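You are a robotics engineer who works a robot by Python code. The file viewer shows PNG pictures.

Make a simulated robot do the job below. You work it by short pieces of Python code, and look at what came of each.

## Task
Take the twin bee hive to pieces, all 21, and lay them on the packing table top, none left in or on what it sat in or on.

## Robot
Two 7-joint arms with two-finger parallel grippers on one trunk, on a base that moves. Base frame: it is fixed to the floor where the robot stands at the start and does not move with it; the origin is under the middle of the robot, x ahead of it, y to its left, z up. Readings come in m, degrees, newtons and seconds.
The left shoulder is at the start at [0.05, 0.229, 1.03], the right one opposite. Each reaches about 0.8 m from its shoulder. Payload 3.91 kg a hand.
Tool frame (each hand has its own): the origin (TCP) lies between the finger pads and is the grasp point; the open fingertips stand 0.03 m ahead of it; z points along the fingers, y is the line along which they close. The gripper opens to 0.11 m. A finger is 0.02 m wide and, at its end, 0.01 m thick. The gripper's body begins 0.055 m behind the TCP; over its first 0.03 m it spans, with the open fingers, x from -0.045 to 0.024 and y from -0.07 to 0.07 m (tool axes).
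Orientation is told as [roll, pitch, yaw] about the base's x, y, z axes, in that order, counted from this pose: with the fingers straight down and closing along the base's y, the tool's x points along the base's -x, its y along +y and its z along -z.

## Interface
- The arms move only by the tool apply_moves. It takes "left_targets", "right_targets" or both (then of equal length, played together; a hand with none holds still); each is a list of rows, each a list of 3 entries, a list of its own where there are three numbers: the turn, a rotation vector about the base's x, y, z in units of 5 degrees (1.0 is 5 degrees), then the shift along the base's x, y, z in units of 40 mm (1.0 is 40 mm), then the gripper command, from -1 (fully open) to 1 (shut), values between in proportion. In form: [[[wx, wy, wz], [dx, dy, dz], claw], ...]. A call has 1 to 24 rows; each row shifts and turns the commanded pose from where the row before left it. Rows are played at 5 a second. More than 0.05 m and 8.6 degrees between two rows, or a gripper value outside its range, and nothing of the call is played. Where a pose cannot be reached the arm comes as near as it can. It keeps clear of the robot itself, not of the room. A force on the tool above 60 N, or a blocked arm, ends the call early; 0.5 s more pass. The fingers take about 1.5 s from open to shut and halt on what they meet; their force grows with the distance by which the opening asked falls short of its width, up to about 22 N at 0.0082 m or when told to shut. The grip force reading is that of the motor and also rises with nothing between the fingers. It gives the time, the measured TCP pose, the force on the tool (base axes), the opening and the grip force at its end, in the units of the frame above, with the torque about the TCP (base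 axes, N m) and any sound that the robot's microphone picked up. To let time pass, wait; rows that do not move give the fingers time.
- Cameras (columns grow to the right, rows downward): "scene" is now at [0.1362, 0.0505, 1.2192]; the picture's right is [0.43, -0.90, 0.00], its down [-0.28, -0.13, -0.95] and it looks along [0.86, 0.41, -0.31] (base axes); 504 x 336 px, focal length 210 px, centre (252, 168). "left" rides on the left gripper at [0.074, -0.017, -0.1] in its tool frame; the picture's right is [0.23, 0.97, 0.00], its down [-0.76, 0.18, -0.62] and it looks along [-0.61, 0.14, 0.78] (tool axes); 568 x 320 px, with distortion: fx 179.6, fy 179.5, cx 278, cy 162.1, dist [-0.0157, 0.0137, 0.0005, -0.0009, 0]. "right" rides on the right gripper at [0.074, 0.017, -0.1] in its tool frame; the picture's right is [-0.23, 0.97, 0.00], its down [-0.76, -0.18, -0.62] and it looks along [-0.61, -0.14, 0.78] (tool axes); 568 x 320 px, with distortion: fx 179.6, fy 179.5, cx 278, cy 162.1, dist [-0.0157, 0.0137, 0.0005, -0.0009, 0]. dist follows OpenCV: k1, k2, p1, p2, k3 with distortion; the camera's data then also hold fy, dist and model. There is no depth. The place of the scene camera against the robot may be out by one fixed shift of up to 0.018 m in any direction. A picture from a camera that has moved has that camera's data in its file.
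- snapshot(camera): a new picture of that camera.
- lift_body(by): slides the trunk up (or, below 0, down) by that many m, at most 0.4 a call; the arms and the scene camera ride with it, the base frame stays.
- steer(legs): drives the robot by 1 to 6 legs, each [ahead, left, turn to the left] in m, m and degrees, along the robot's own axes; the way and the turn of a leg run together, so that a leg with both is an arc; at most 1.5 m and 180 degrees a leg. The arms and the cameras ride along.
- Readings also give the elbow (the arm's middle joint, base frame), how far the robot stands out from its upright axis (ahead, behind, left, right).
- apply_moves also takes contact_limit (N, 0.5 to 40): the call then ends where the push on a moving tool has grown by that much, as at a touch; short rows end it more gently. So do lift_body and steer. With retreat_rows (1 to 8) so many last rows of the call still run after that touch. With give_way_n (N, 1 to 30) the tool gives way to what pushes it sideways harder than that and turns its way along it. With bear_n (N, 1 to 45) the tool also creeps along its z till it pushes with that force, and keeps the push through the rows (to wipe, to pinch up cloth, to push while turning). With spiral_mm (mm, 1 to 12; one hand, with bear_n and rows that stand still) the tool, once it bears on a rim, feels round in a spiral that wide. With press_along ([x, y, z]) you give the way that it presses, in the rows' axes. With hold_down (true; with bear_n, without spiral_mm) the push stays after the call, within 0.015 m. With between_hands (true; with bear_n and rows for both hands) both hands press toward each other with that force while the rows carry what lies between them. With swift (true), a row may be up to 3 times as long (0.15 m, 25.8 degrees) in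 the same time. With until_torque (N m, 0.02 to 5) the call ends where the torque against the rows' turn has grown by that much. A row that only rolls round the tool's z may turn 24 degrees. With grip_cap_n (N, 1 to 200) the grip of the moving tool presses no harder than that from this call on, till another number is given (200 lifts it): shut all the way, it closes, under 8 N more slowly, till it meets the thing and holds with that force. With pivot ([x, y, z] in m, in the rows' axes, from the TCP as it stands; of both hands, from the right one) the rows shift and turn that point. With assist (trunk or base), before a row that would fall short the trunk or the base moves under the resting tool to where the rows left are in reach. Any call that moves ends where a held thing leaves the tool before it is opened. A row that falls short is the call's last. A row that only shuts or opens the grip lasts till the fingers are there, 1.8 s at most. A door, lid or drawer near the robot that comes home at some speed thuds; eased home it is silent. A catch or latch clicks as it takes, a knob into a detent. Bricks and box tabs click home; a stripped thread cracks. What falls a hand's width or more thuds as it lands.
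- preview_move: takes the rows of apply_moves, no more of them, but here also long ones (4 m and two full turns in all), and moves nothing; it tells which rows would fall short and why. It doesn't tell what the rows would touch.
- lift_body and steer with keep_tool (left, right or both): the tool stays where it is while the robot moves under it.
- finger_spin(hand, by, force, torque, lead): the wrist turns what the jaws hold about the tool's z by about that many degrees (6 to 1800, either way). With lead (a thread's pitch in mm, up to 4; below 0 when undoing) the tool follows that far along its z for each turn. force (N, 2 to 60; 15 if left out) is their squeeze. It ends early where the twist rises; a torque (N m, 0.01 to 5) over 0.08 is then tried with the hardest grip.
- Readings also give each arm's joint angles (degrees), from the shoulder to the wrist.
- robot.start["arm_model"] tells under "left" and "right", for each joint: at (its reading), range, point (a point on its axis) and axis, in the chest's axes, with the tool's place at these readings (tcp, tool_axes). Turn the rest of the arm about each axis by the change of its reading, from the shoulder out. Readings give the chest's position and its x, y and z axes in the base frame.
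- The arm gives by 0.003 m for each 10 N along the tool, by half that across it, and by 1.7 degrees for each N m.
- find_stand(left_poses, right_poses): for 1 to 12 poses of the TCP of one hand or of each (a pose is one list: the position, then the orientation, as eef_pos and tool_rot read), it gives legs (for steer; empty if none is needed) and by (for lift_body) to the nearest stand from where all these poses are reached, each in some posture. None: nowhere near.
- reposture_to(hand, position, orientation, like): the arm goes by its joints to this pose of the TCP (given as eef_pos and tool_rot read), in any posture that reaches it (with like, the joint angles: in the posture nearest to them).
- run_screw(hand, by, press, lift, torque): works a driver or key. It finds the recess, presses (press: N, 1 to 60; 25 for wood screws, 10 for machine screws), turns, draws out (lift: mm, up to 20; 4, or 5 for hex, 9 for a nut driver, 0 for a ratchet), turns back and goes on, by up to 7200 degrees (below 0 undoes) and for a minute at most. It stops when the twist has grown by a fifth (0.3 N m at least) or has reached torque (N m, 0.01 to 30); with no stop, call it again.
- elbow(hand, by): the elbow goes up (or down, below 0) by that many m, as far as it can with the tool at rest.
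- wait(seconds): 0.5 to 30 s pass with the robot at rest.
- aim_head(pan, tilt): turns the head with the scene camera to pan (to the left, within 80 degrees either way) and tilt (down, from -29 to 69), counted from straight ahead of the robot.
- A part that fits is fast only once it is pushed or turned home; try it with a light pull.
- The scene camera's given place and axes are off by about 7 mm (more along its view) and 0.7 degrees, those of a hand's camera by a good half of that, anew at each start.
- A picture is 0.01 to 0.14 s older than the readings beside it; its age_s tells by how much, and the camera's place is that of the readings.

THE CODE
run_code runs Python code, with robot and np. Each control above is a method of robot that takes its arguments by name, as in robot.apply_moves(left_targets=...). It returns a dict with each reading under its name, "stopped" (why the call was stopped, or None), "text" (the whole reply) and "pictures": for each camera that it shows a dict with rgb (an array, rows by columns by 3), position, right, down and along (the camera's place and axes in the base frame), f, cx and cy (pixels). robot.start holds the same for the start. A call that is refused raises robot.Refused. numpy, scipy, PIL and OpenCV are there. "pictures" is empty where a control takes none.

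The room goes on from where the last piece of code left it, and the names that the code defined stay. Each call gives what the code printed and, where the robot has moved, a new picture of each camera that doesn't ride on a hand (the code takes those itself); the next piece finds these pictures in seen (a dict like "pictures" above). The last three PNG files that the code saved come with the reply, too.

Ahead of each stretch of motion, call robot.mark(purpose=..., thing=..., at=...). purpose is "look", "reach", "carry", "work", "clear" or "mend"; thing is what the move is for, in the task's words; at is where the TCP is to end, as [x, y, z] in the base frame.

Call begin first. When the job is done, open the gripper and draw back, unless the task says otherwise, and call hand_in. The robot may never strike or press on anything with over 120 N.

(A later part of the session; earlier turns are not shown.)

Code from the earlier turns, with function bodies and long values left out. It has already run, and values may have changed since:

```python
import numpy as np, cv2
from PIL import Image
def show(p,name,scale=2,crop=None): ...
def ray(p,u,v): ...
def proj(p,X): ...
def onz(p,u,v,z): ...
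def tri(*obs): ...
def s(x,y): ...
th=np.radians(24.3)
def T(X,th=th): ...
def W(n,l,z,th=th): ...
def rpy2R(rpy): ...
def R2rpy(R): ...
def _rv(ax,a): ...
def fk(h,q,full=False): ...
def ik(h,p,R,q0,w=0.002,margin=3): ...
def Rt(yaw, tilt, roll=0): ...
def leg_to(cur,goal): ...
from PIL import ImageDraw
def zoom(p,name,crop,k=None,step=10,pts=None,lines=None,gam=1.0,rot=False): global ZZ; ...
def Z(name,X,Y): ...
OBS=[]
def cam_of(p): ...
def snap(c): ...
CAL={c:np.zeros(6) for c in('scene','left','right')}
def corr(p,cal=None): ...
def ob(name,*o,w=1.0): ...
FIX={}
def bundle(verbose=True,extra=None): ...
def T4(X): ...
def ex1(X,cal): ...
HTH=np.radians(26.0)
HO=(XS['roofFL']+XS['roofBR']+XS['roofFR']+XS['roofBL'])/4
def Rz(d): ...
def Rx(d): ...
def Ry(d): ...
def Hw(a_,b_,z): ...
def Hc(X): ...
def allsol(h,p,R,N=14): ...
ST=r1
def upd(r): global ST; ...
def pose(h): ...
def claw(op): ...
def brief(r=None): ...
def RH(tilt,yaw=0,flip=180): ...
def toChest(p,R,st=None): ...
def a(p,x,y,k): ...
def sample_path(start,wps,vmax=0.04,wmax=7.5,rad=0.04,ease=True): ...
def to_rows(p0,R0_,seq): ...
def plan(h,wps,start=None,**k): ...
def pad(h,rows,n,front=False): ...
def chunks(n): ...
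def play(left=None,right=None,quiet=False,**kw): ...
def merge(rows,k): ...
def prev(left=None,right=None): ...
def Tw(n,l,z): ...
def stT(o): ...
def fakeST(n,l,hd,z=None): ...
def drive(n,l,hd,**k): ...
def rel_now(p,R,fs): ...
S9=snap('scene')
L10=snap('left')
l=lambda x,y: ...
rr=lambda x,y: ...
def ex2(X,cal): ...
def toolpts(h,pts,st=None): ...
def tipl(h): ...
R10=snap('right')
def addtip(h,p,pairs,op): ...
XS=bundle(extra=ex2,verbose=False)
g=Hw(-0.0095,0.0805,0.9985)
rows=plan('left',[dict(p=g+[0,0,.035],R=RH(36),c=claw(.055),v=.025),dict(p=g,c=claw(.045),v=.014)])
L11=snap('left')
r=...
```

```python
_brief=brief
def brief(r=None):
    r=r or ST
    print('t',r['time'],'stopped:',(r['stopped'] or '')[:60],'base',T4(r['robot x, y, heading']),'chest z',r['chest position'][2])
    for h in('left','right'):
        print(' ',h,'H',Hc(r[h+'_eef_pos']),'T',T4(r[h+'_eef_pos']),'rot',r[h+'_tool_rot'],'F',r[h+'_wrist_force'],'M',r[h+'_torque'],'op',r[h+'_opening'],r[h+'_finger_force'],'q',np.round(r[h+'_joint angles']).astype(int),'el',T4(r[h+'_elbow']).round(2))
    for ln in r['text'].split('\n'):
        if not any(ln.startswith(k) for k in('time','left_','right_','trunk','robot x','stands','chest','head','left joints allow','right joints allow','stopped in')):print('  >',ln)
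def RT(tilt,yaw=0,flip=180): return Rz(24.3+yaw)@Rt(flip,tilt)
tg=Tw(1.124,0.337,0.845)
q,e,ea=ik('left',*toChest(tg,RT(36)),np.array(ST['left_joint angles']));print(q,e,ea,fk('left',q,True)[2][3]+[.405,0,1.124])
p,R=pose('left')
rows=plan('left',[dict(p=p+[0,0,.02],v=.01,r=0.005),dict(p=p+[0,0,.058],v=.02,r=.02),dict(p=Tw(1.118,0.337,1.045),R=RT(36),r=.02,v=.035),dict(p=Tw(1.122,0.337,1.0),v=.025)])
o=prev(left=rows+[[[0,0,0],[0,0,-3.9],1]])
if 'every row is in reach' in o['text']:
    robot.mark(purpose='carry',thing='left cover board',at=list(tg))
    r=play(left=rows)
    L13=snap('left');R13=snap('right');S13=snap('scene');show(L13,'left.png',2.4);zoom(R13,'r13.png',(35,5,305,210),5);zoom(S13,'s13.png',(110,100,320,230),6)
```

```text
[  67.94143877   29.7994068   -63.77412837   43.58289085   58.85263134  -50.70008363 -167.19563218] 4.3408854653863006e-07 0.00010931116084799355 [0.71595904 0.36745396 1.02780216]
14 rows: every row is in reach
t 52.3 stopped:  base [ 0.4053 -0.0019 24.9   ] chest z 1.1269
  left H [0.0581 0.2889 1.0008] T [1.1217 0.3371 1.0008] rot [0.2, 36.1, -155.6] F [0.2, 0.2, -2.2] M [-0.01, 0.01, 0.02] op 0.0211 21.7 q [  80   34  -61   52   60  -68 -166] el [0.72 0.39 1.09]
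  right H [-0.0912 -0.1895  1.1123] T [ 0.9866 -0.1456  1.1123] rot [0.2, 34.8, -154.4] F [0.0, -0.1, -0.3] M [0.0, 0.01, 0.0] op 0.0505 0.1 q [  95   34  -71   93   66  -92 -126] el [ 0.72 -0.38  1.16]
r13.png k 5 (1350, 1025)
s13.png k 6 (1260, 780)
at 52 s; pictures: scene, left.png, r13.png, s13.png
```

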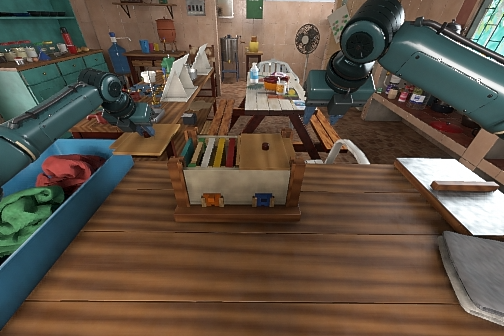

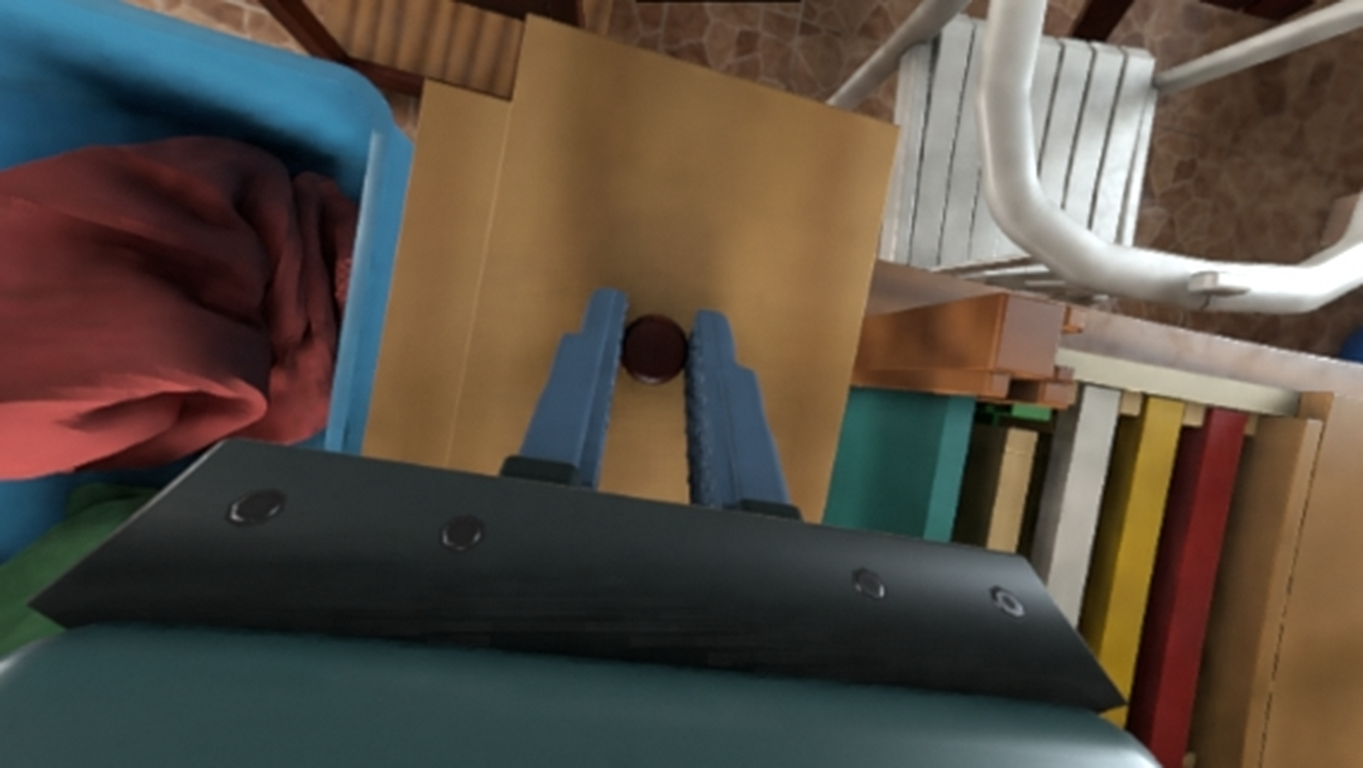

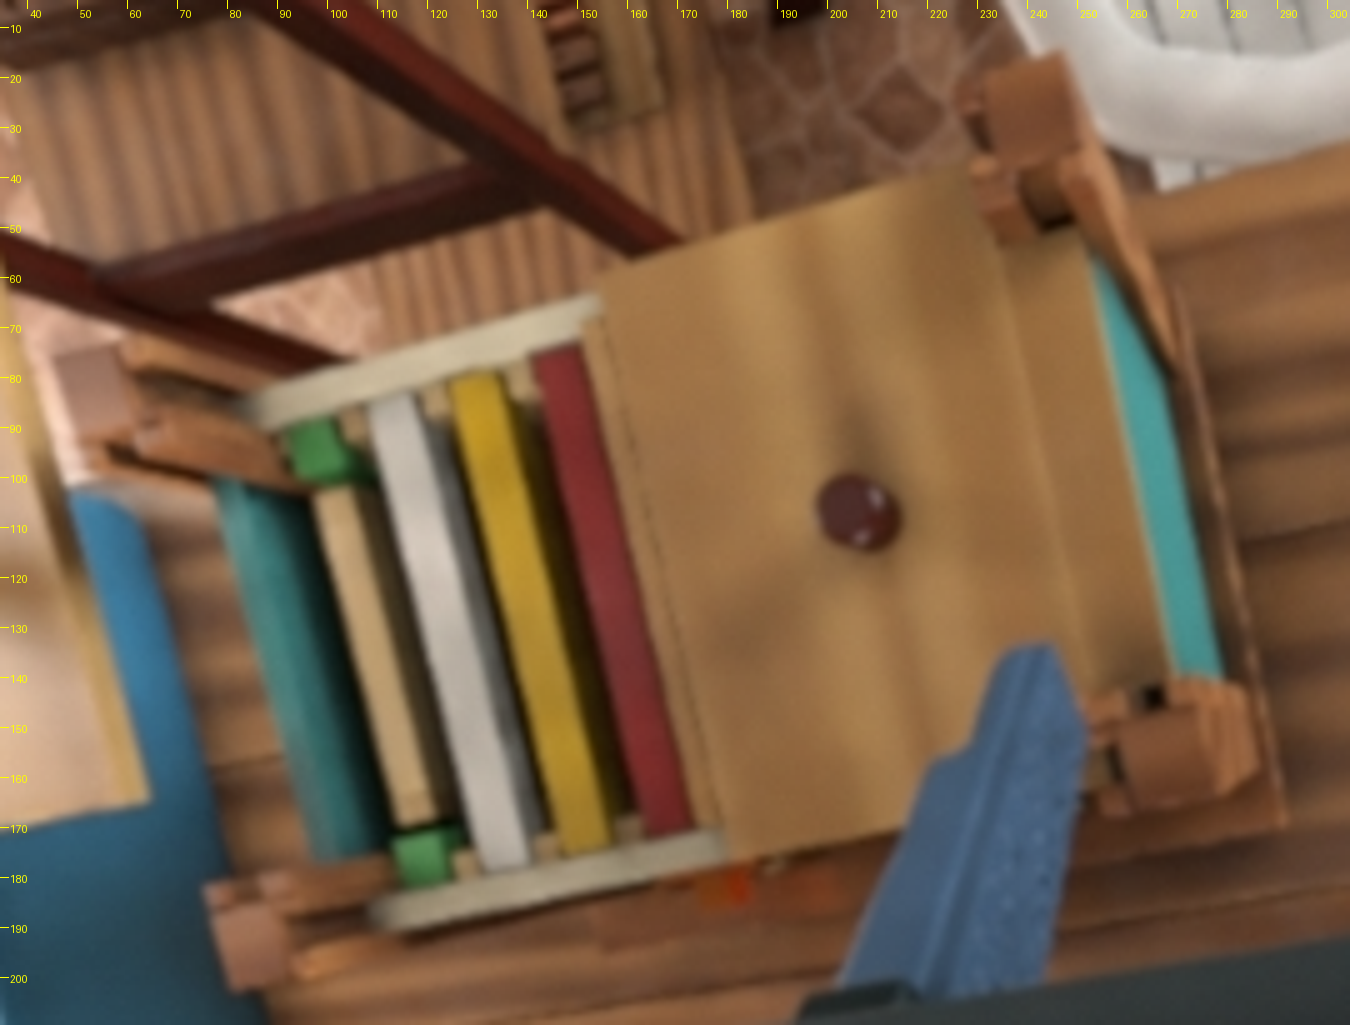

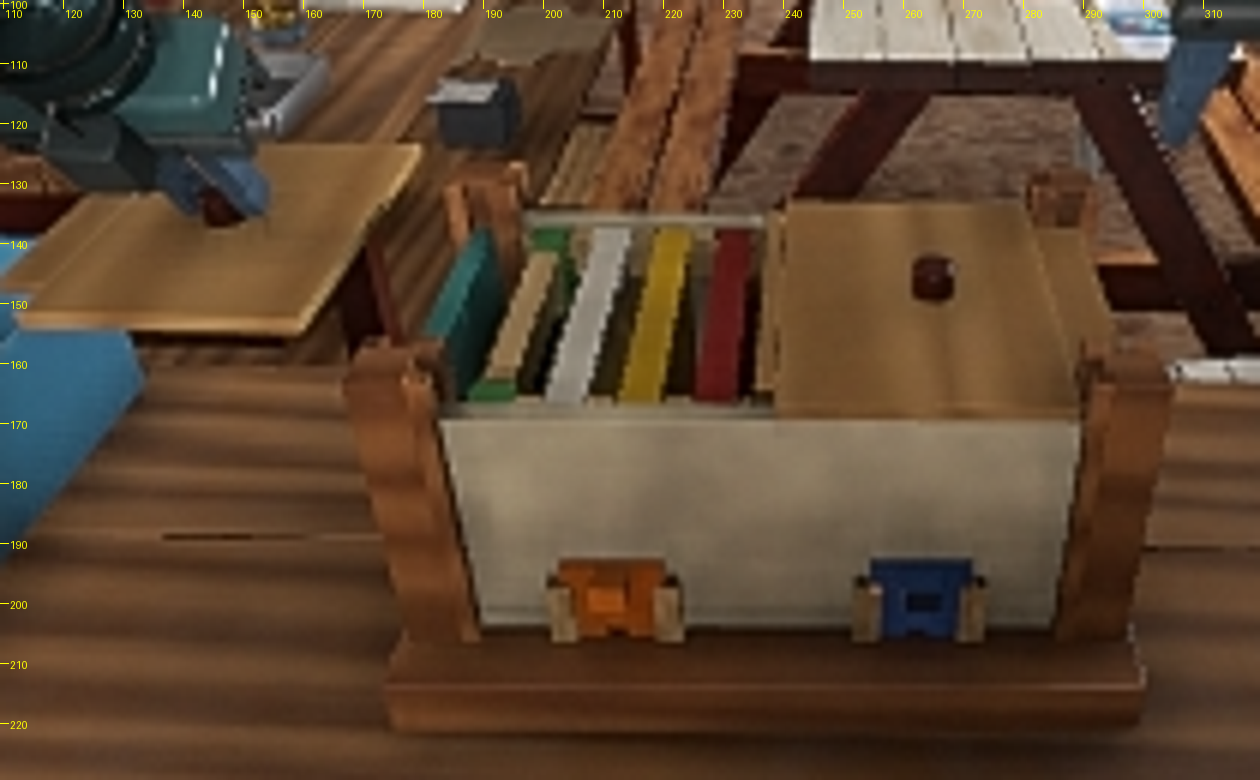

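```python
tg=Tw(1.130,0.345,0.855)
rows=plan('left',[dict(p=tg+[0,0,.04],R=RT(36),v=.03),dict(p=tg,v=.02)])
o=prev(left=rows+[[[0,0,0],[0,0,-.4],1]])
if 'every row is in reach' in o['text']:
    r=play(left=rows)
    L14=snap('left');show(L14,'left.png',2)
    r=play(left=[[[0,0,0],[0,0,-.06],1]]*7,contact_limit=2.5)
```

```text
8 rows: every row is in reach
t 54.2 stopped:  base [ 0.4053 -0.0019 24.9   ] chest z 1.1269
  left H [0.0672 0.2963 0.8537] T [1.1305 0.3447 0.8537] rot [0.2, 36.1, -155.6] F [-0.2, -0.4, -1.4] M [-0.01, 0.04, 0.05] op 0.0211 21.6 q [  68   29  -61   40   59  -51 -171] el [0.72 0.36 1.03]
  right H [-0.0912 -0.1895  1.1124] T [ 0.9866 -0.1455  1.1124] rot [0.2, 34.8, -154.4] F [0.0, -0.4, 0.4] M [0.01, -0.03, 0.02] op 0.0505 0.2 q [  95   34  -71   93   66  -92 -126] el [ 0.72 -0.38  1.16]
t 55.9 stopped:  base [ 0.4053 -0.0019 24.9   ] chest z 1.1269
  left H [0.0664 0.2974 0.8395] T [1.1297 0.3458 0.8395] rot [0.1, 36.1, -155.6] F [0.5, 0.2, -1.5] M [0.01, 0.02, 0.0] op 0.0211 22.2 q [  68   28  -61   38   59  -49 -172] el [0.72 0.36 1.03]
  right H [-0.0913 -0.1895  1.1125] T [ 0.9865 -0.1456  1.1125] rot [0.2, 34.8, -154.4] F [0.8, -0.1, -0.7] M [0.01, -0.01, 0.0] op 0.0505 0.0 q [  95   34  -71   93   66  -92 -126] el [ 0.72 -0.38  1.16]
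at 56 s; pictures: scene, left.png
```

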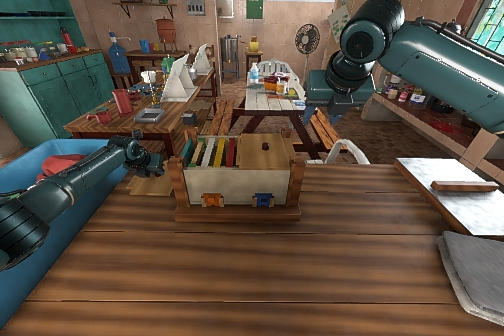

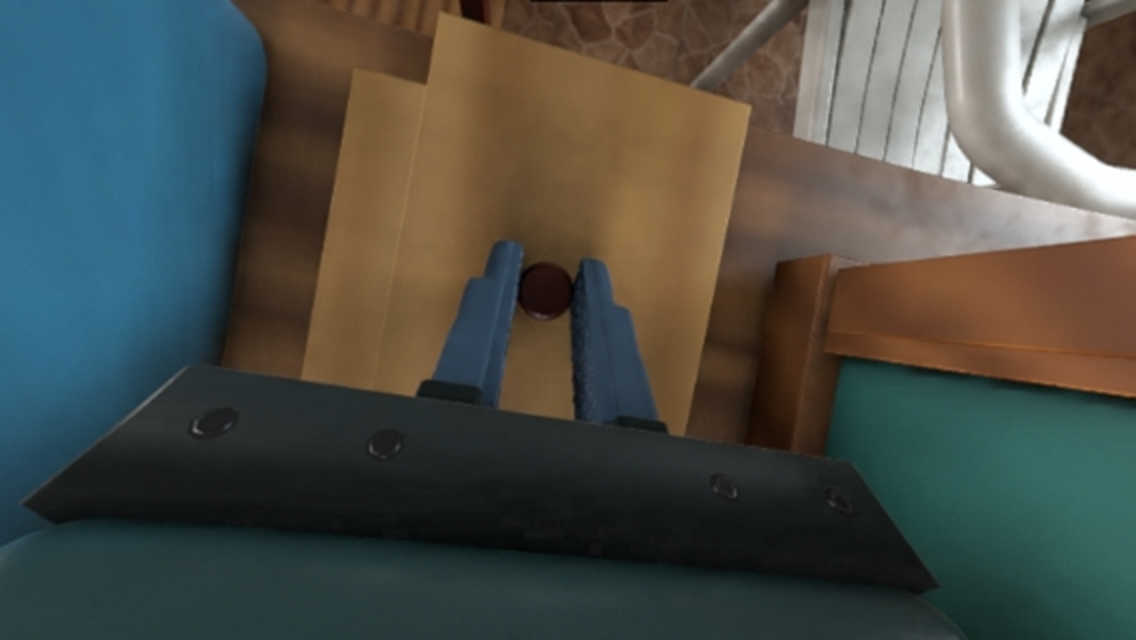

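```python
r=play(left=[[[0,0,0],[0,0,-.05],1]]*6,contact_limit=2.5)
print(r['text'][-400:])
L15=snap('left');show(L15,'left.png',2)
```

```text
STOPPED stopped in row 2 (left hand): the force on the tool changed by as much as was asked; the commanded pose now lies on the row's line, as far along as the tool got
t 56.8 stopped: stopped in row 2 (left hand): the force on the tool changed  base [ 0.4053 -0.0019 24.9   ] chest z 1.1269
  left H [0.0664 0.2974 0.8395] T [1.1297 0.3458 0.8395] rot [0.2, 36.2, -155.6] F [0.3, 0.3, 0.4] M [0.1, 0.03, -0.01] op 0.0211 22.2 q [  67   28  -61   38   59  -49 -172] el [0.72 0.36 1.03]
  right H [-0.0914 -0.1897  1.1124] T [ 0.9864 -0.1457  1.1124] rot [0.2, 34.8, -154.4] F [0.5, 0.1, -0.4] M [-0.05, -0.02, 0.0] op 0.0505 0.0 q [  95   34  -71   93   66  -92 -126] el [ 0.73 -0.38  1.16]
robot x, y, heading: [0.3702, 0.1651, 24.9]
stands out: [0.751, 0.295, 0.424, 0.455]
chest position: [0.3707, 0.168, 1.1269]
chest axes: [[0.9093, 0.4162, 0.0001], [-0.4162, 0.9093, 0.0001], [0.0, -0.0001, 1.0]]
head pan, tilt: [0.1, 36.0]
stopped in row 2 (left hand): the force on the tool changed by as much as was asked; the commanded pose now lies on the row's line, as far along as the tool got
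at 57 s; pictures: scene, left.png
```

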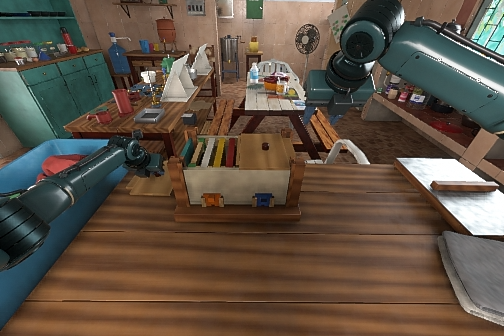

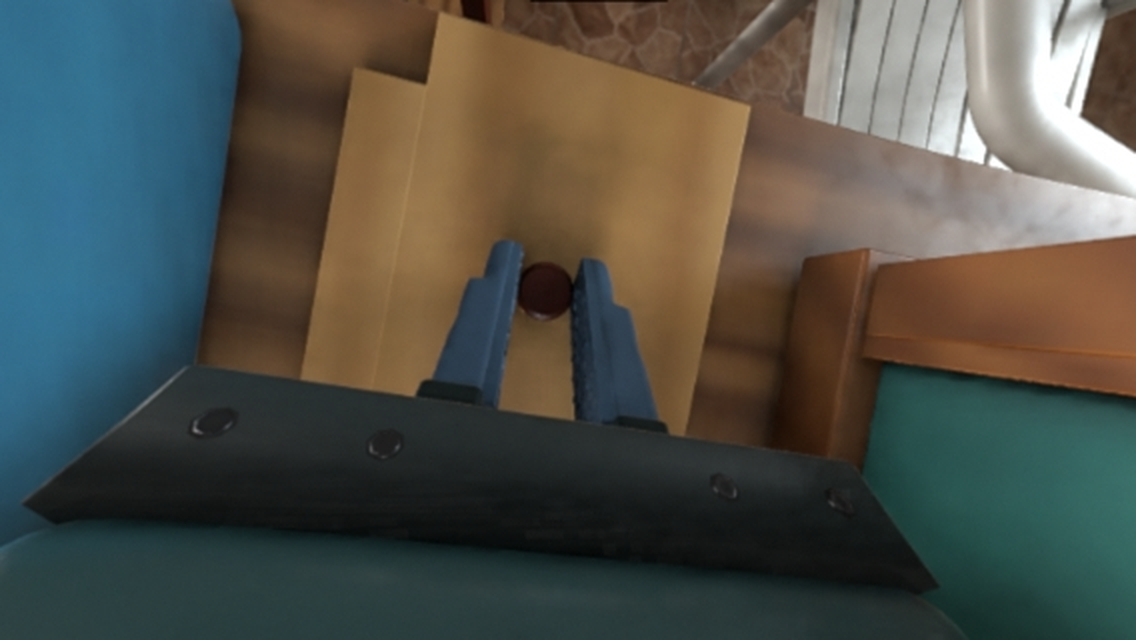

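```python
ZT=0.803
robot.mark(purpose='clear',thing='left cover board',at=list(Hw(-0.06,0.12,1.09)))
play(left=[[[0,0,0],[0,0,0],claw(.042)]],quiet=True)
p,R=pose('left')
rL=plan('left',[dict(p=p+[0,0,.04]+Tw(-.012,0,0),v=.02),dict(p=Tw(1.07,0.33,1.05),r=.05),dict(p=Hw(-0.055,0.125,1.09),R=RH(35),c=claw(.035))])
g=Hw(-0.0095,-0.0785,0.9985)
rR=plan('right',[dict(p=g+[0,0,.04],R=RH(36),v=.02),dict(p=g,c=claw(.045),v=.012)])
o=prev(left=rL,right=rR)
if 'every row is in reach' in o['text']:
    robot.mark(purpose='reach',thing='right cover board',at=list(g))
    r=play(left=rL,right=rR)
    if not r['stopped'] and abs(r['right_wrist_force'][2])<4:
        r=play(right=[[[0,0,0],[0,0,0],1.0]])
    R16=snap('right');show(R16,'right.png',2);L16=snap('left');zoom(L16,'l16.png',(190,10,400,215),5)
```

```text
13 rows: every row is in reach
t 60.7 stopped:  base [ 0.4053 -0.0019 24.9   ] chest z 1.1244
  left H [-0.0552  0.1233  1.0889] T [1.0133 0.1682 1.0889] rot [-0.2, 34.9, -154.0] F [0.5, 0.0, 0.2] M [0.0, 0.01, -0.01] op 0.0351 0.2 q [  86   30  -61   87   56  -94 -132] el [0.73 0.37 1.11]
  right H [-0.0118 -0.0789  0.9966] T [ 1.0627 -0.0326  0.9966] rot [-0.1, 36.3, -154.4] F [0.1, -0.5, 0.8] M [0.0, 0.0, 0.02] op 0.0454 0.1 q [  87   11  -79   67   54  -77 -125] el [ 0.77 -0.27  1.11]
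t 61.5 stopped:  base [ 0.4053 -0.0019 24.9   ] chest z 1.1244
  left H [-0.0551  0.1237  1.0887] T [1.0134 0.1686 1.0887] rot [-0.2, 34.9, -154.0] F [0.5, 0.4, 0.7] M [0.02, -0.03, 0.03] op 0.0351 0.0 q [  86   30  -61   87   56  -94 -132] el [0.73 0.37 1.11]
  right H [-0.0118 -0.0787  0.9968] T [ 1.0627 -0.0325  0.9968] rot [-0.1, 36.3, -154.4] F [-0.1, 0.1, -0.3] M [0.01, -0.04, 0.0] op 0.021 22.1 q [  87   11  -79   67   54  -77 -125] el [ 0.77 -0.27  1.11]
l16.png k 5 (1050, 1025)
at 62 s; pictures: scene, right.png, l16.png
```

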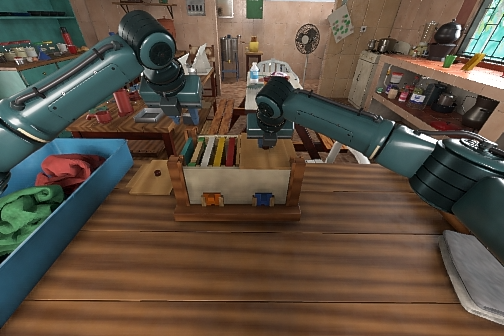

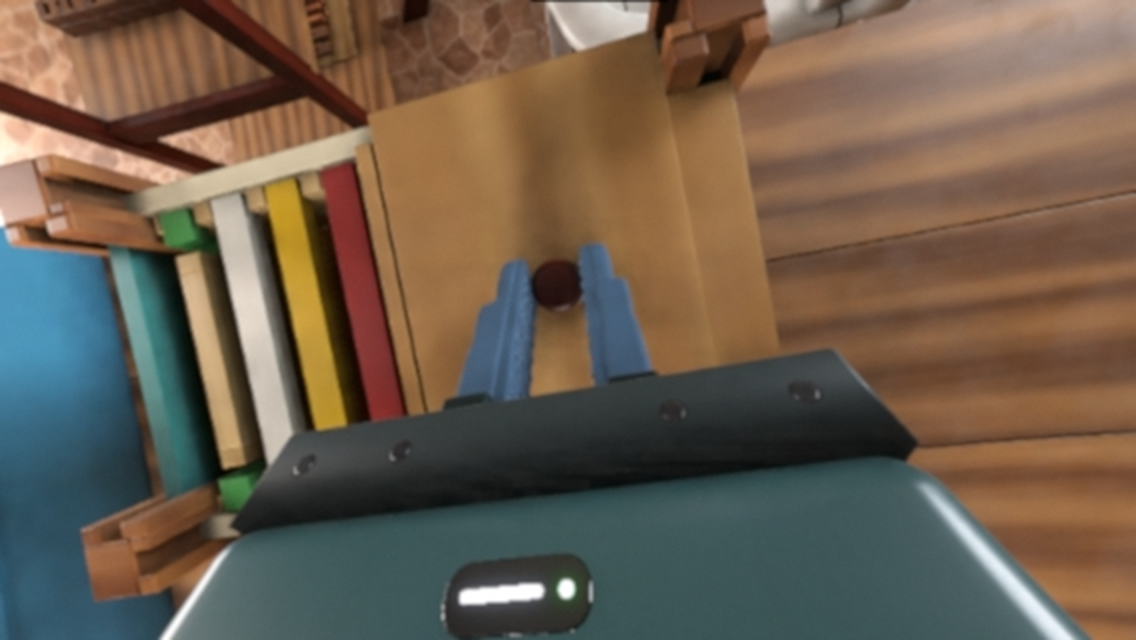

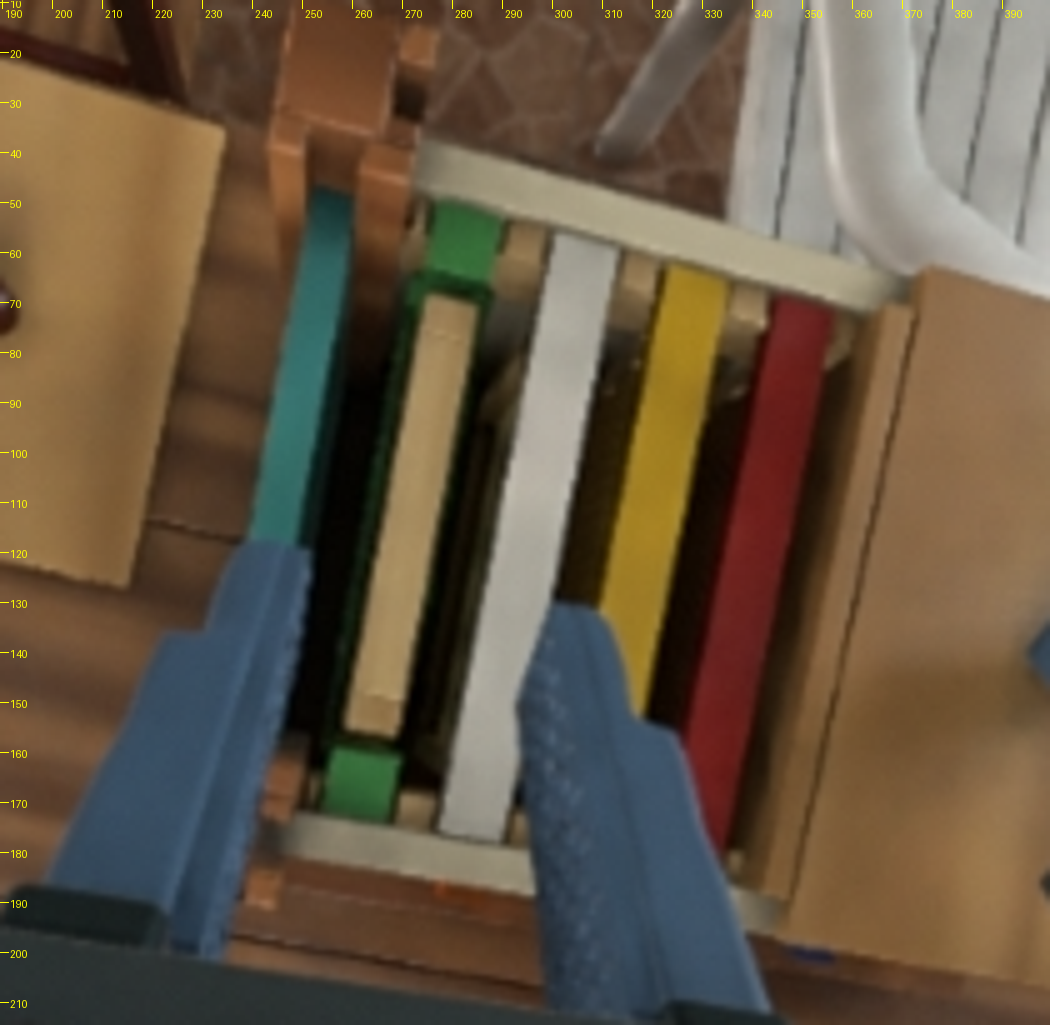

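```python
p,R=pose('right')
tg=Tw(1.126,-0.232,0.8425)
rows=plan('right',[dict(p=p+[0,0,.02],v=.01,r=0.005),dict(p=p+[0,0,.055],v=.02,r=.02),dict(p=Tw(1.122,-0.240,1.04),R=RT(36),r=.025,v=.035),dict(p=tg+Tw(0,-.006,.04),v=.035,r=.01),dict(p=tg,v=.016)])
o=prev(right=rows)
if 'every row is in reach' in o['text']:
    robot.mark(purpose='carry',thing='right cover board',at=list(tg))
    r=play(right=rows)
    r=play(right=[[[0,0,0],[0,0,-.05],1]]*5,contact_limit=2.5)
    R17=snap('right');show(R17,'right.png',2);L17=snap('left');zoom(L17,'l17.png',(230,10,520,240),4);S17=snap('scene');zoom(S17,'s17.png',(160,115,320,230),8)
```

```text
18 rows: every row is in reach
t 65.7 stopped:  base [ 0.4053 -0.0019 24.9   ] chest z 1.1295
  left H [-0.055   0.1237  1.0887] T [1.0135 0.1686 1.0887] rot [-0.2, 34.9, -154.0] F [-0.3, -0.1, 0.2] M [0.01, -0.01, -0.02] op 0.0351 0.1 q [  85   30  -61   87   56  -94 -132] el [0.73 0.37 1.11]
  right H [ 0.0467 -0.2809  0.8431] T [ 1.1272 -0.2328  0.8431] rot [0.5, 35.9, -155.3] F [-0.3, 0.3, -1.6] M [-0.05, 0.01, 0.0] op 0.021 21.9 q [  71   24  -76   48   56  -51 -150] el [ 0.74 -0.33  1.04]
STOPPED stopped in row 5 (right hand): the force on the tool changed by as much as was asked; the commanded pose now lies on the row's line, as far along as the tool got
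t 67.2 stopped: stopped in row 5 (right hand): the force on the tool changed base [ 0.4053 -0.0019 24.9   ] chest z 1.1295
  left H [-0.0552  0.1238  1.0888] T [1.0133 0.1687 1.0888] rot [-0.2, 34.9, -154.0] F [0.4, -0.4, 0.1] M [-0.04, 0.03, -0.03] op 0.0351 0.1 q [  85   30  -61   87   56  -94 -132] el [0.73 0.37 1.11]
  right H [ 0.0466 -0.279   0.8386] T [ 1.127  -0.2309  0.8386] rot [0.1, 36.0, -155.4] F [0.1, 0.0, 1.0] M [-0.02, 0.0, -0.01] op 0.021 22.4 q [  71   23  -76   48   55  -50 -150] el [ 0.74 -0.33  1.04]
l17.png k 4 (1160, 920)
s17.png k 8 (1280, 920)
at 67 s; pictures: scene, right.png, l17.png, s17.png
```

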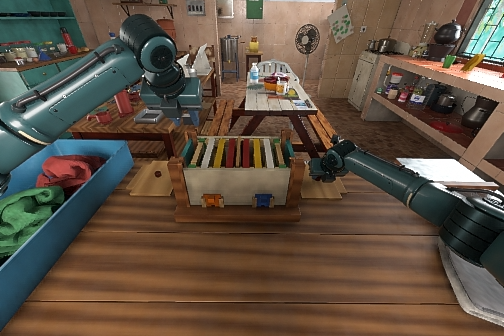

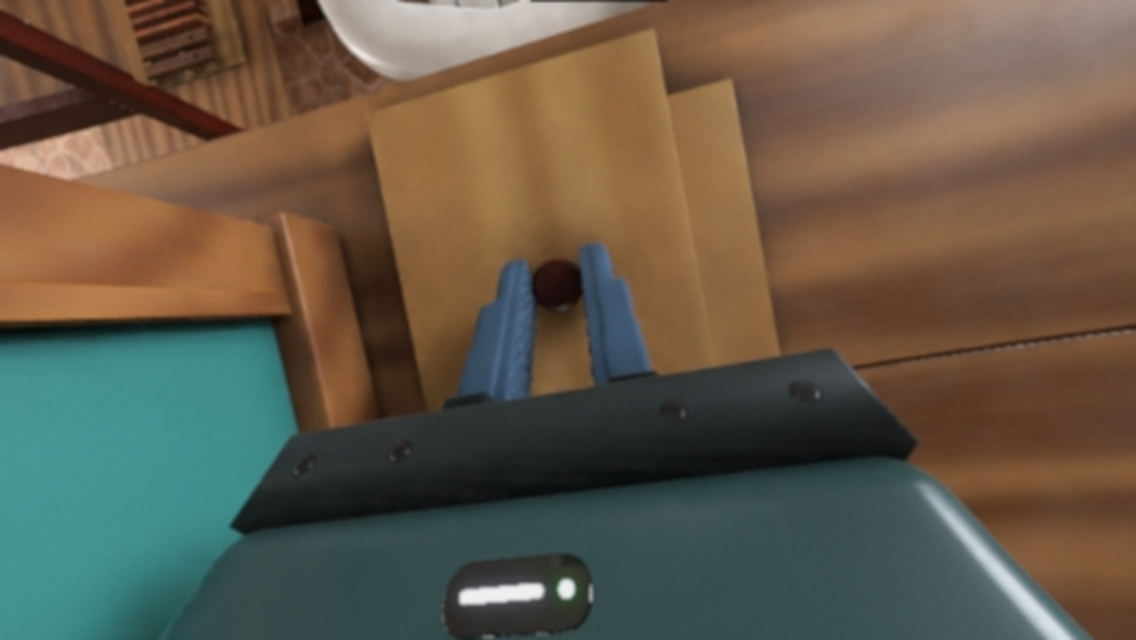

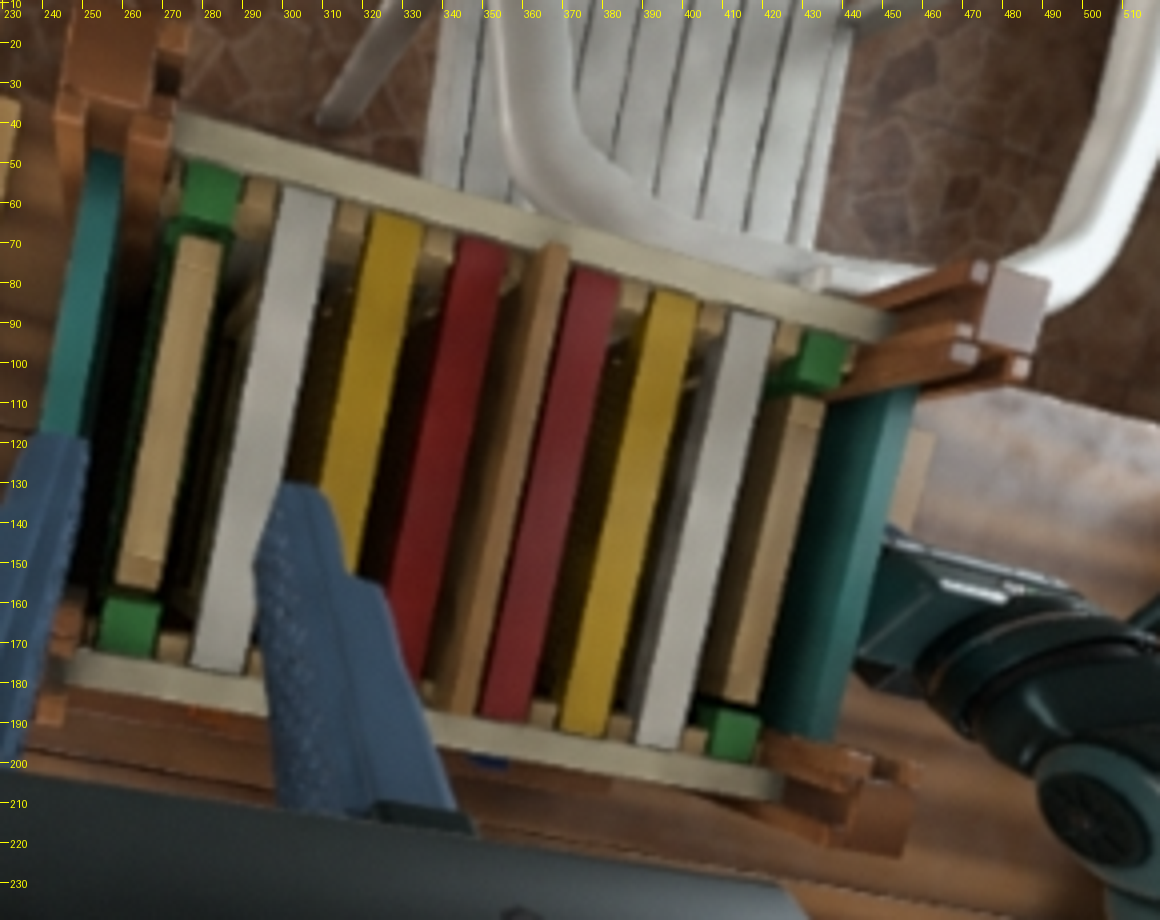

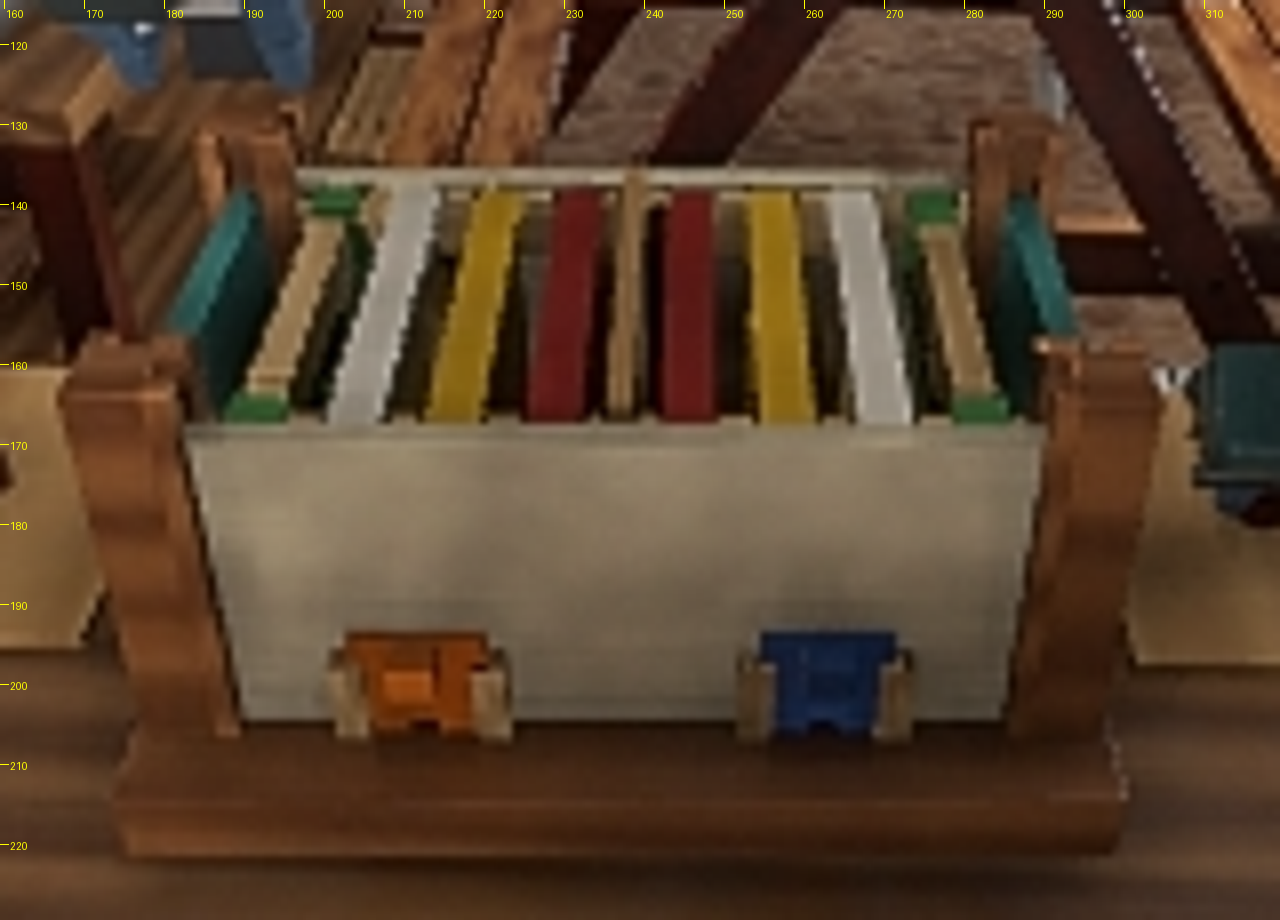

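```python
robot.mark(purpose='clear',thing='right cover board',at=list(Hw(-0.055,-0.12,1.08)))
play(right=[[[0,0,0],[0,0,0],claw(.042)]],quiet=True)
p,R=pose('right')
rR=plan('right',[dict(p=p+[0,0,.04]+Tw(-.012,-.004,0),v=.02),dict(p=Tw(1.07,-0.235,1.05),r=.05),dict(p=Hw(-0.055,-0.122,1.08),R=RH(35),c=claw(.03))])
o=prev(right=rR)
if 'every row is in reach' in o['text']:
    r=play(right=rR)
    R18=snap('right');L18=snap('left')
    zoom(R18,'r18.png',(50,0,340,235),4);zoom(R18,'r18b.png',(170,10,330,200),5,gam=.6)
```

```text
12 rows: every row is in reach
t 70.7 stopped:  base [ 0.4053 -0.0019 24.9   ] chest z 1.13
  left H [-0.0551  0.1235  1.0888] T [1.0134 0.1684 1.0888] rot [-0.2, 34.9, -154.0] F [0.6, -0.5, -0.1] M [-0.02, 0.0, 0.02] op 0.0351 0.1 q [  85   30  -61   87   56  -94 -132] el [0.73 0.37 1.11]
  right H [-0.0553 -0.1227  1.0816] T [ 1.0205 -0.0777  1.0816] rot [0.1, 34.6, -154.1] F [0.0, 0.2, 0.2] M [-0.01, -0.03, 0.0] op 0.0296 0.0 q [  91   21  -72   81   59  -89 -126] el [ 0.76 -0.32  1.14]
r18.png k 4 (1160, 940)
r18b.png k 5 (800, 950)
at 71 s; pictures: scene, r18.png, r18b.png
```

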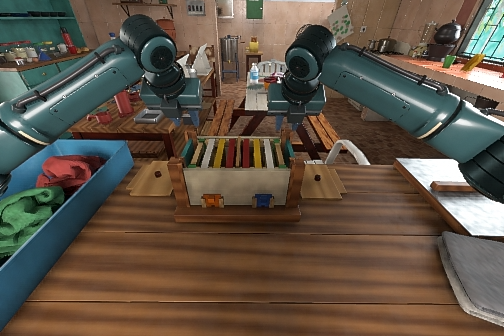

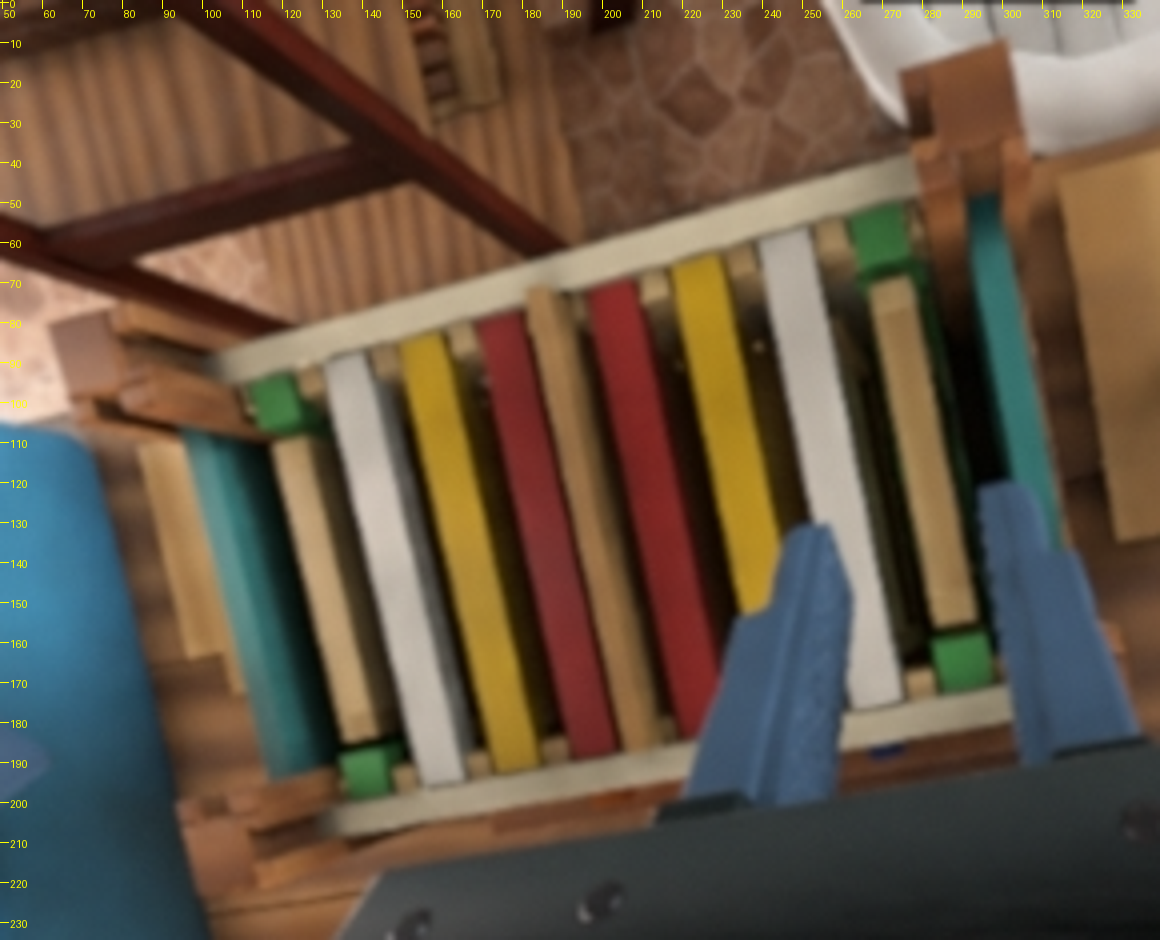

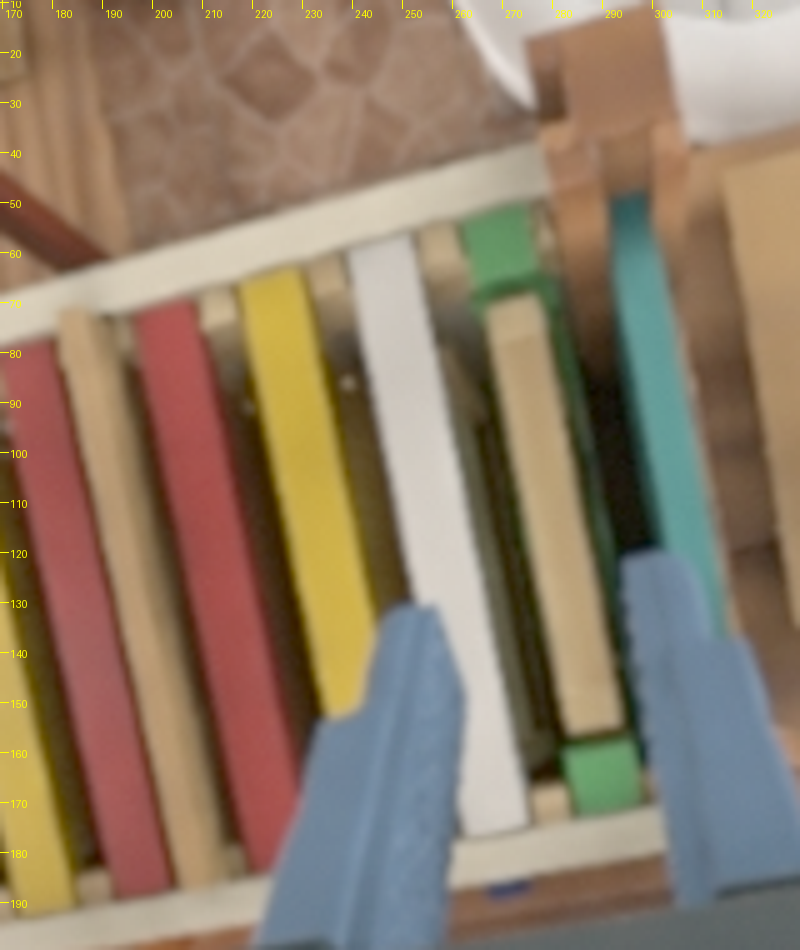

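```python
l=lambda x,y:Z('l17.png',x,y);rr=lambda x,y:Z('r18.png',x,y);sc=lambda x,y:Z('s17.png',x,y)
F={ # back-left, back-right, front-left, front-right
'feedL_lugB':([(186,160),(242,174),(183,212),(236,224)],[(250,380),(290,371),None,None]),
'ladL':([(178,234),(223,243),(118,580),(158,590)],[(273,446),(305,437),(343,741),(376,738)]),
'whiteL':([(281,184),(335,197),(190,664),(243,674)],[(324,360),(364,350),(420,787),(466,782)]),
'yellowL':([(374,211),(424,222),None,None],[(399,341),(441,332),(494,773),(539,768)]),
'redL':([(460,235),(507,246),None,None],[(476,320),(522,310),(573,760),(617,754)]),
'div':([(549,241),(571,245),(449,707),(474,710)],[(526,288),(552,283),(622,753),(649,750)]),
'redR':([(577,266),(621,277),(479,715),(528,722)],[(589,290),(635,279),(682,741),None]),
'yellowR':([(655,289),(697,298),(560,730),(605,737)],[(671,265),(720,253),None,None]),
'whiteR':([(735,310),(775,320),(636,742),(679,749)],[(758,239),(810,226),(851,710),(903,703)]),
'ladR':([(793,393),(827,401),(724,700),(757,706)],[(869,284),(913,276),(933,629),(977,623)]),
'feedR_lugF':([(714,709),(762,716),(709,752),(752,760)],[(932,640),(986,631),(940,692),(993,686)]),
'feedL_lugF':([(103,593),(161,602),(99,648),(156,657)],[(339,759),(383,752),(347,798),(391,794)]),
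'endL':([(90,150),(124,155),None,None],[(184,428),(206,432),None,None]),
'endR':([(896,388),(920,390),None,None],[(968,197),(999,196),None,None]),
}
for k,(A_,B_) in F.items():
    for nm,x,y in zip(('BL','BR','FL','FR'),A_,B_):
        if x and y and not k.startswith('end'): ob(k+'_'+nm,l(*x),rr(*y))
ob('postBR_BR',l(1052,284),rr(1005,40));ob('postFR_FR',l(902,857));ob('postBL_BL',rr(47,324))
def ex3(X,cal):
    e=list(ex2(X,cal))[:-1];e.append((X['baseFLb'][2]-.803)/.002);return np.array(e)
XS=bundle(extra=ex3,verbose=False)
print({c:(np.degrees(v[:3]).round(2),(v[3:]*1e3).round(1)) for c,v in CAL.items()})
for k in F: print(k,[Hc(XS[k+'_'+n]).tolist() for n in('BL','BR','FL','FR') if k+'_'+n in XS])
for n in ['knobLtop','knobRtop','knobLbase','covL_BR','postFL_FL','postFR_FR','postBR_BR','postBL_BL','baseFLb','baseFLt','hFL','hFR','panelBL','orTL','blueTL']:print(n,Hc(XS[n]))
```

```text
{'scene': (array([ 0.28,  0.46, -1.14]), array([-4.3,  3.7, -6. ])), 'left': (array([ 0.26, -0.1 , -0.19]), array([ 4.1, -0.4,  9. ])), 'right': (array([-0.26, -0.15,  0.26]), array([ 0.5, -2. , -2.2]))}
feedL_lugB [[0.0881, 0.1337, 0.9512], [0.0873, 0.1141, 0.9526]]
ladL [[0.0628, 0.1318, 0.9505], [0.063, 0.116, 0.9514], [-0.0582, 0.13, 0.9538], [-0.0592, 0.1157, 0.9532]]
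whiteL [[0.0885, 0.0999, 0.9512], [0.0877, 0.0806, 0.953], [-0.0823, 0.0998, 0.9551], [-0.0831, 0.0802, 0.9542]]
yellowL [[0.0872, 0.0657, 0.9526], [0.0868, 0.0472, 0.9534]]
redL [[0.0871, 0.0327, 0.9526], [0.0872, 0.0141, 0.952]]
div [[0.0877, 0.0042, 0.9626], [0.0885, -0.005, 0.9612], [-0.081, 0.0062, 0.9646], [-0.0812, -0.004, 0.9638]]
redR [[0.0869, -0.0139, 0.9529], [0.0867, -0.032, 0.9529], [-0.0827, -0.0121, 0.9539]]
yellowR [[0.0869, -0.0465, 0.953], [0.0874, -0.0649, 0.9521]]
whiteR [[0.0867, -0.08, 0.954], [0.0874, -0.0987, 0.9526], [-0.0823, -0.0786, 0.9544], [-0.0827, -0.0979, 0.9543]]
ladR [[0.0634, -0.1149, 0.9512], [0.0628, -0.1304, 0.9511], [-0.0595, -0.1135, 0.9532], [-0.06, -0.1292, 0.9527]]
feedR_lugF [[-0.0636, -0.1122, 0.9511], [-0.0634, -0.1318, 0.9533], [-0.0815, -0.1117, 0.9538], [-0.0822, -0.1306, 0.9546]]
feedL_lugF [[-0.0642, 0.1343, 0.9534], [-0.0641, 0.1138, 0.9534], [-0.0818, 0.1322, 0.9561], [-0.0823, 0.1122, 0.9561]]
endL []
endR []
knobLtop [0.0034 0.0814 0.9774]
knobRtop [ 0.003  -0.0787  0.9773]
knobLbase [0.0027 0.0806 0.9654]
covL_BR [0.0995 0.0061 0.9653]
postFL_FL [-0.1029  0.1743  0.9834]
postFR_FR [-0.1037 -0.1724  0.983 ]
postBR_BR [ 0.1062 -0.1711  0.9834]
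postBL_BL [0.1077 0.1707 0.9831]
baseFLb [-0.1355  0.1771  0.8049]
baseFLt [-0.1355  0.177   0.8302]
hFL [-0.0982  0.0111  1.0161]
hFR [-0.0982 -0.0117  1.0163]
panelBL [-0.0996  0.1376  0.8344]
orTL [-0.0993  0.0954  0.8778]
blueTL [-0.0976 -0.0482  0.8778]
at 71 s; pictures: none, as the robot has not moved
```

```python
def to_tool(h,p,u,v,xplane,st=None):
    st=st or ST;o,d=ray(corr(p),u,v);P_=np.array(st[h+'_eef_pos']);R=rpy2R(st[h+'_tool_rot']);o=R.T@(o-P_);d=R.T@d
    return (o+d*(xplane-o[0])/d[0]).round(4)
zoom(L18,'f.png',(195,110,350,220),8,gam=.7)
print('op',ST['left_opening'])
for nm,(u,v) in dict(tip_in=(251,119.5),tip_out=(237,117.5),step_in=(230.5,135.5),step_out=(221.5,135.5),root_out=(199,186),r_tipin=(299.5,130),r_tipout=(310,131.5),r_stepin=(317,153),r_stepout=(325,155.5)).items():print(nm,to_tool('left',L18,u,v,.01))
def rect(p,name,z,arng=(-.12,.12),brng=(-.19,.19),res=.0003,gam=1.0,marks=(),frame='H',step=.02):
    pc=corr(p);A_=np.arange(arng[1],arng[0],-res);B_=np.arange(brng[1],brng[0],-res)
    BB,AA=np.meshgrid(B_,A_)
    if frame=='H':X=np.stack([HO[0]+AA*np.cos(HTH)-BB*np.sin(HTH),HO[1]+AA*np.sin(HTH)+BB*np.cos(HTH),AA*0+z],-1)
    else:X=np.stack([AA*np.cos(th)-BB*np.sin(th),AA*np.sin(th)+BB*np.cos(th),AA*0+z],-1)
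    uv=proj(pc,X.reshape(-1,3)).reshape(*AA.shape,2).astype(np.float32)
    uv[((X-pc['position'])@pc['along'])<0.01]=-10
    im=cv2.remap(p['rgb'],uv[...,0],uv[...,1],cv2.INTER_CUBIC)
    if name:
        I=Image.fromarray((255*(im/255.)**gam).astype(np.uint8));d=ImageDraw.Draw(I)
        f=lambda a_,b_:((brng[1]-b_)/res,(arng[1]-a_)/res)
        for b_ in np.arange(np.ceil(brng[0]/step)*step,brng[1],step):
            x=f(0,b_)[0];d.line([x,0,x,10],fill='cyan');d.text((x+2,10),f'{b_*1000:.0f}',fill='cyan')
        for a_ in np.arange(np.ceil(arng[0]/step)*step,arng[1],step):
            y=f(a_,0)[1];d.line([0,y,10,y],fill='cyan');d.text((12,y-4),f'{a_*1000:.0f}',fill='cyan')
        for poly in marks:d.line([f(*q[:2]) for q in poly],fill='lime')
        I.save(name)
    return im,A_,B_
_=rect(L18,'rl.png',.953);_=rect(R18,'rr.png',.953)
```

```text
f.png k 8 (1240, 880)
op 0.0351
tip_in [ 0.01   -0.0195  0.0263]
tip_out [ 0.01   -0.0292  0.0248]
step_in [ 0.01   -0.0285 -0.0001]
step_out [ 0.01   -0.0333 -0.002 ]
root_out [ 0.01   -0.0324 -0.0423]
r_tipin [0.01   0.0168 0.0261]
r_tipout [0.01   0.0252 0.0273]
r_stepin [ 0.01    0.0258 -0.0005]
r_stepout [ 0.01    0.031  -0.0015]
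at 71 s; pictures: f.png, rl.png, rr.png
```

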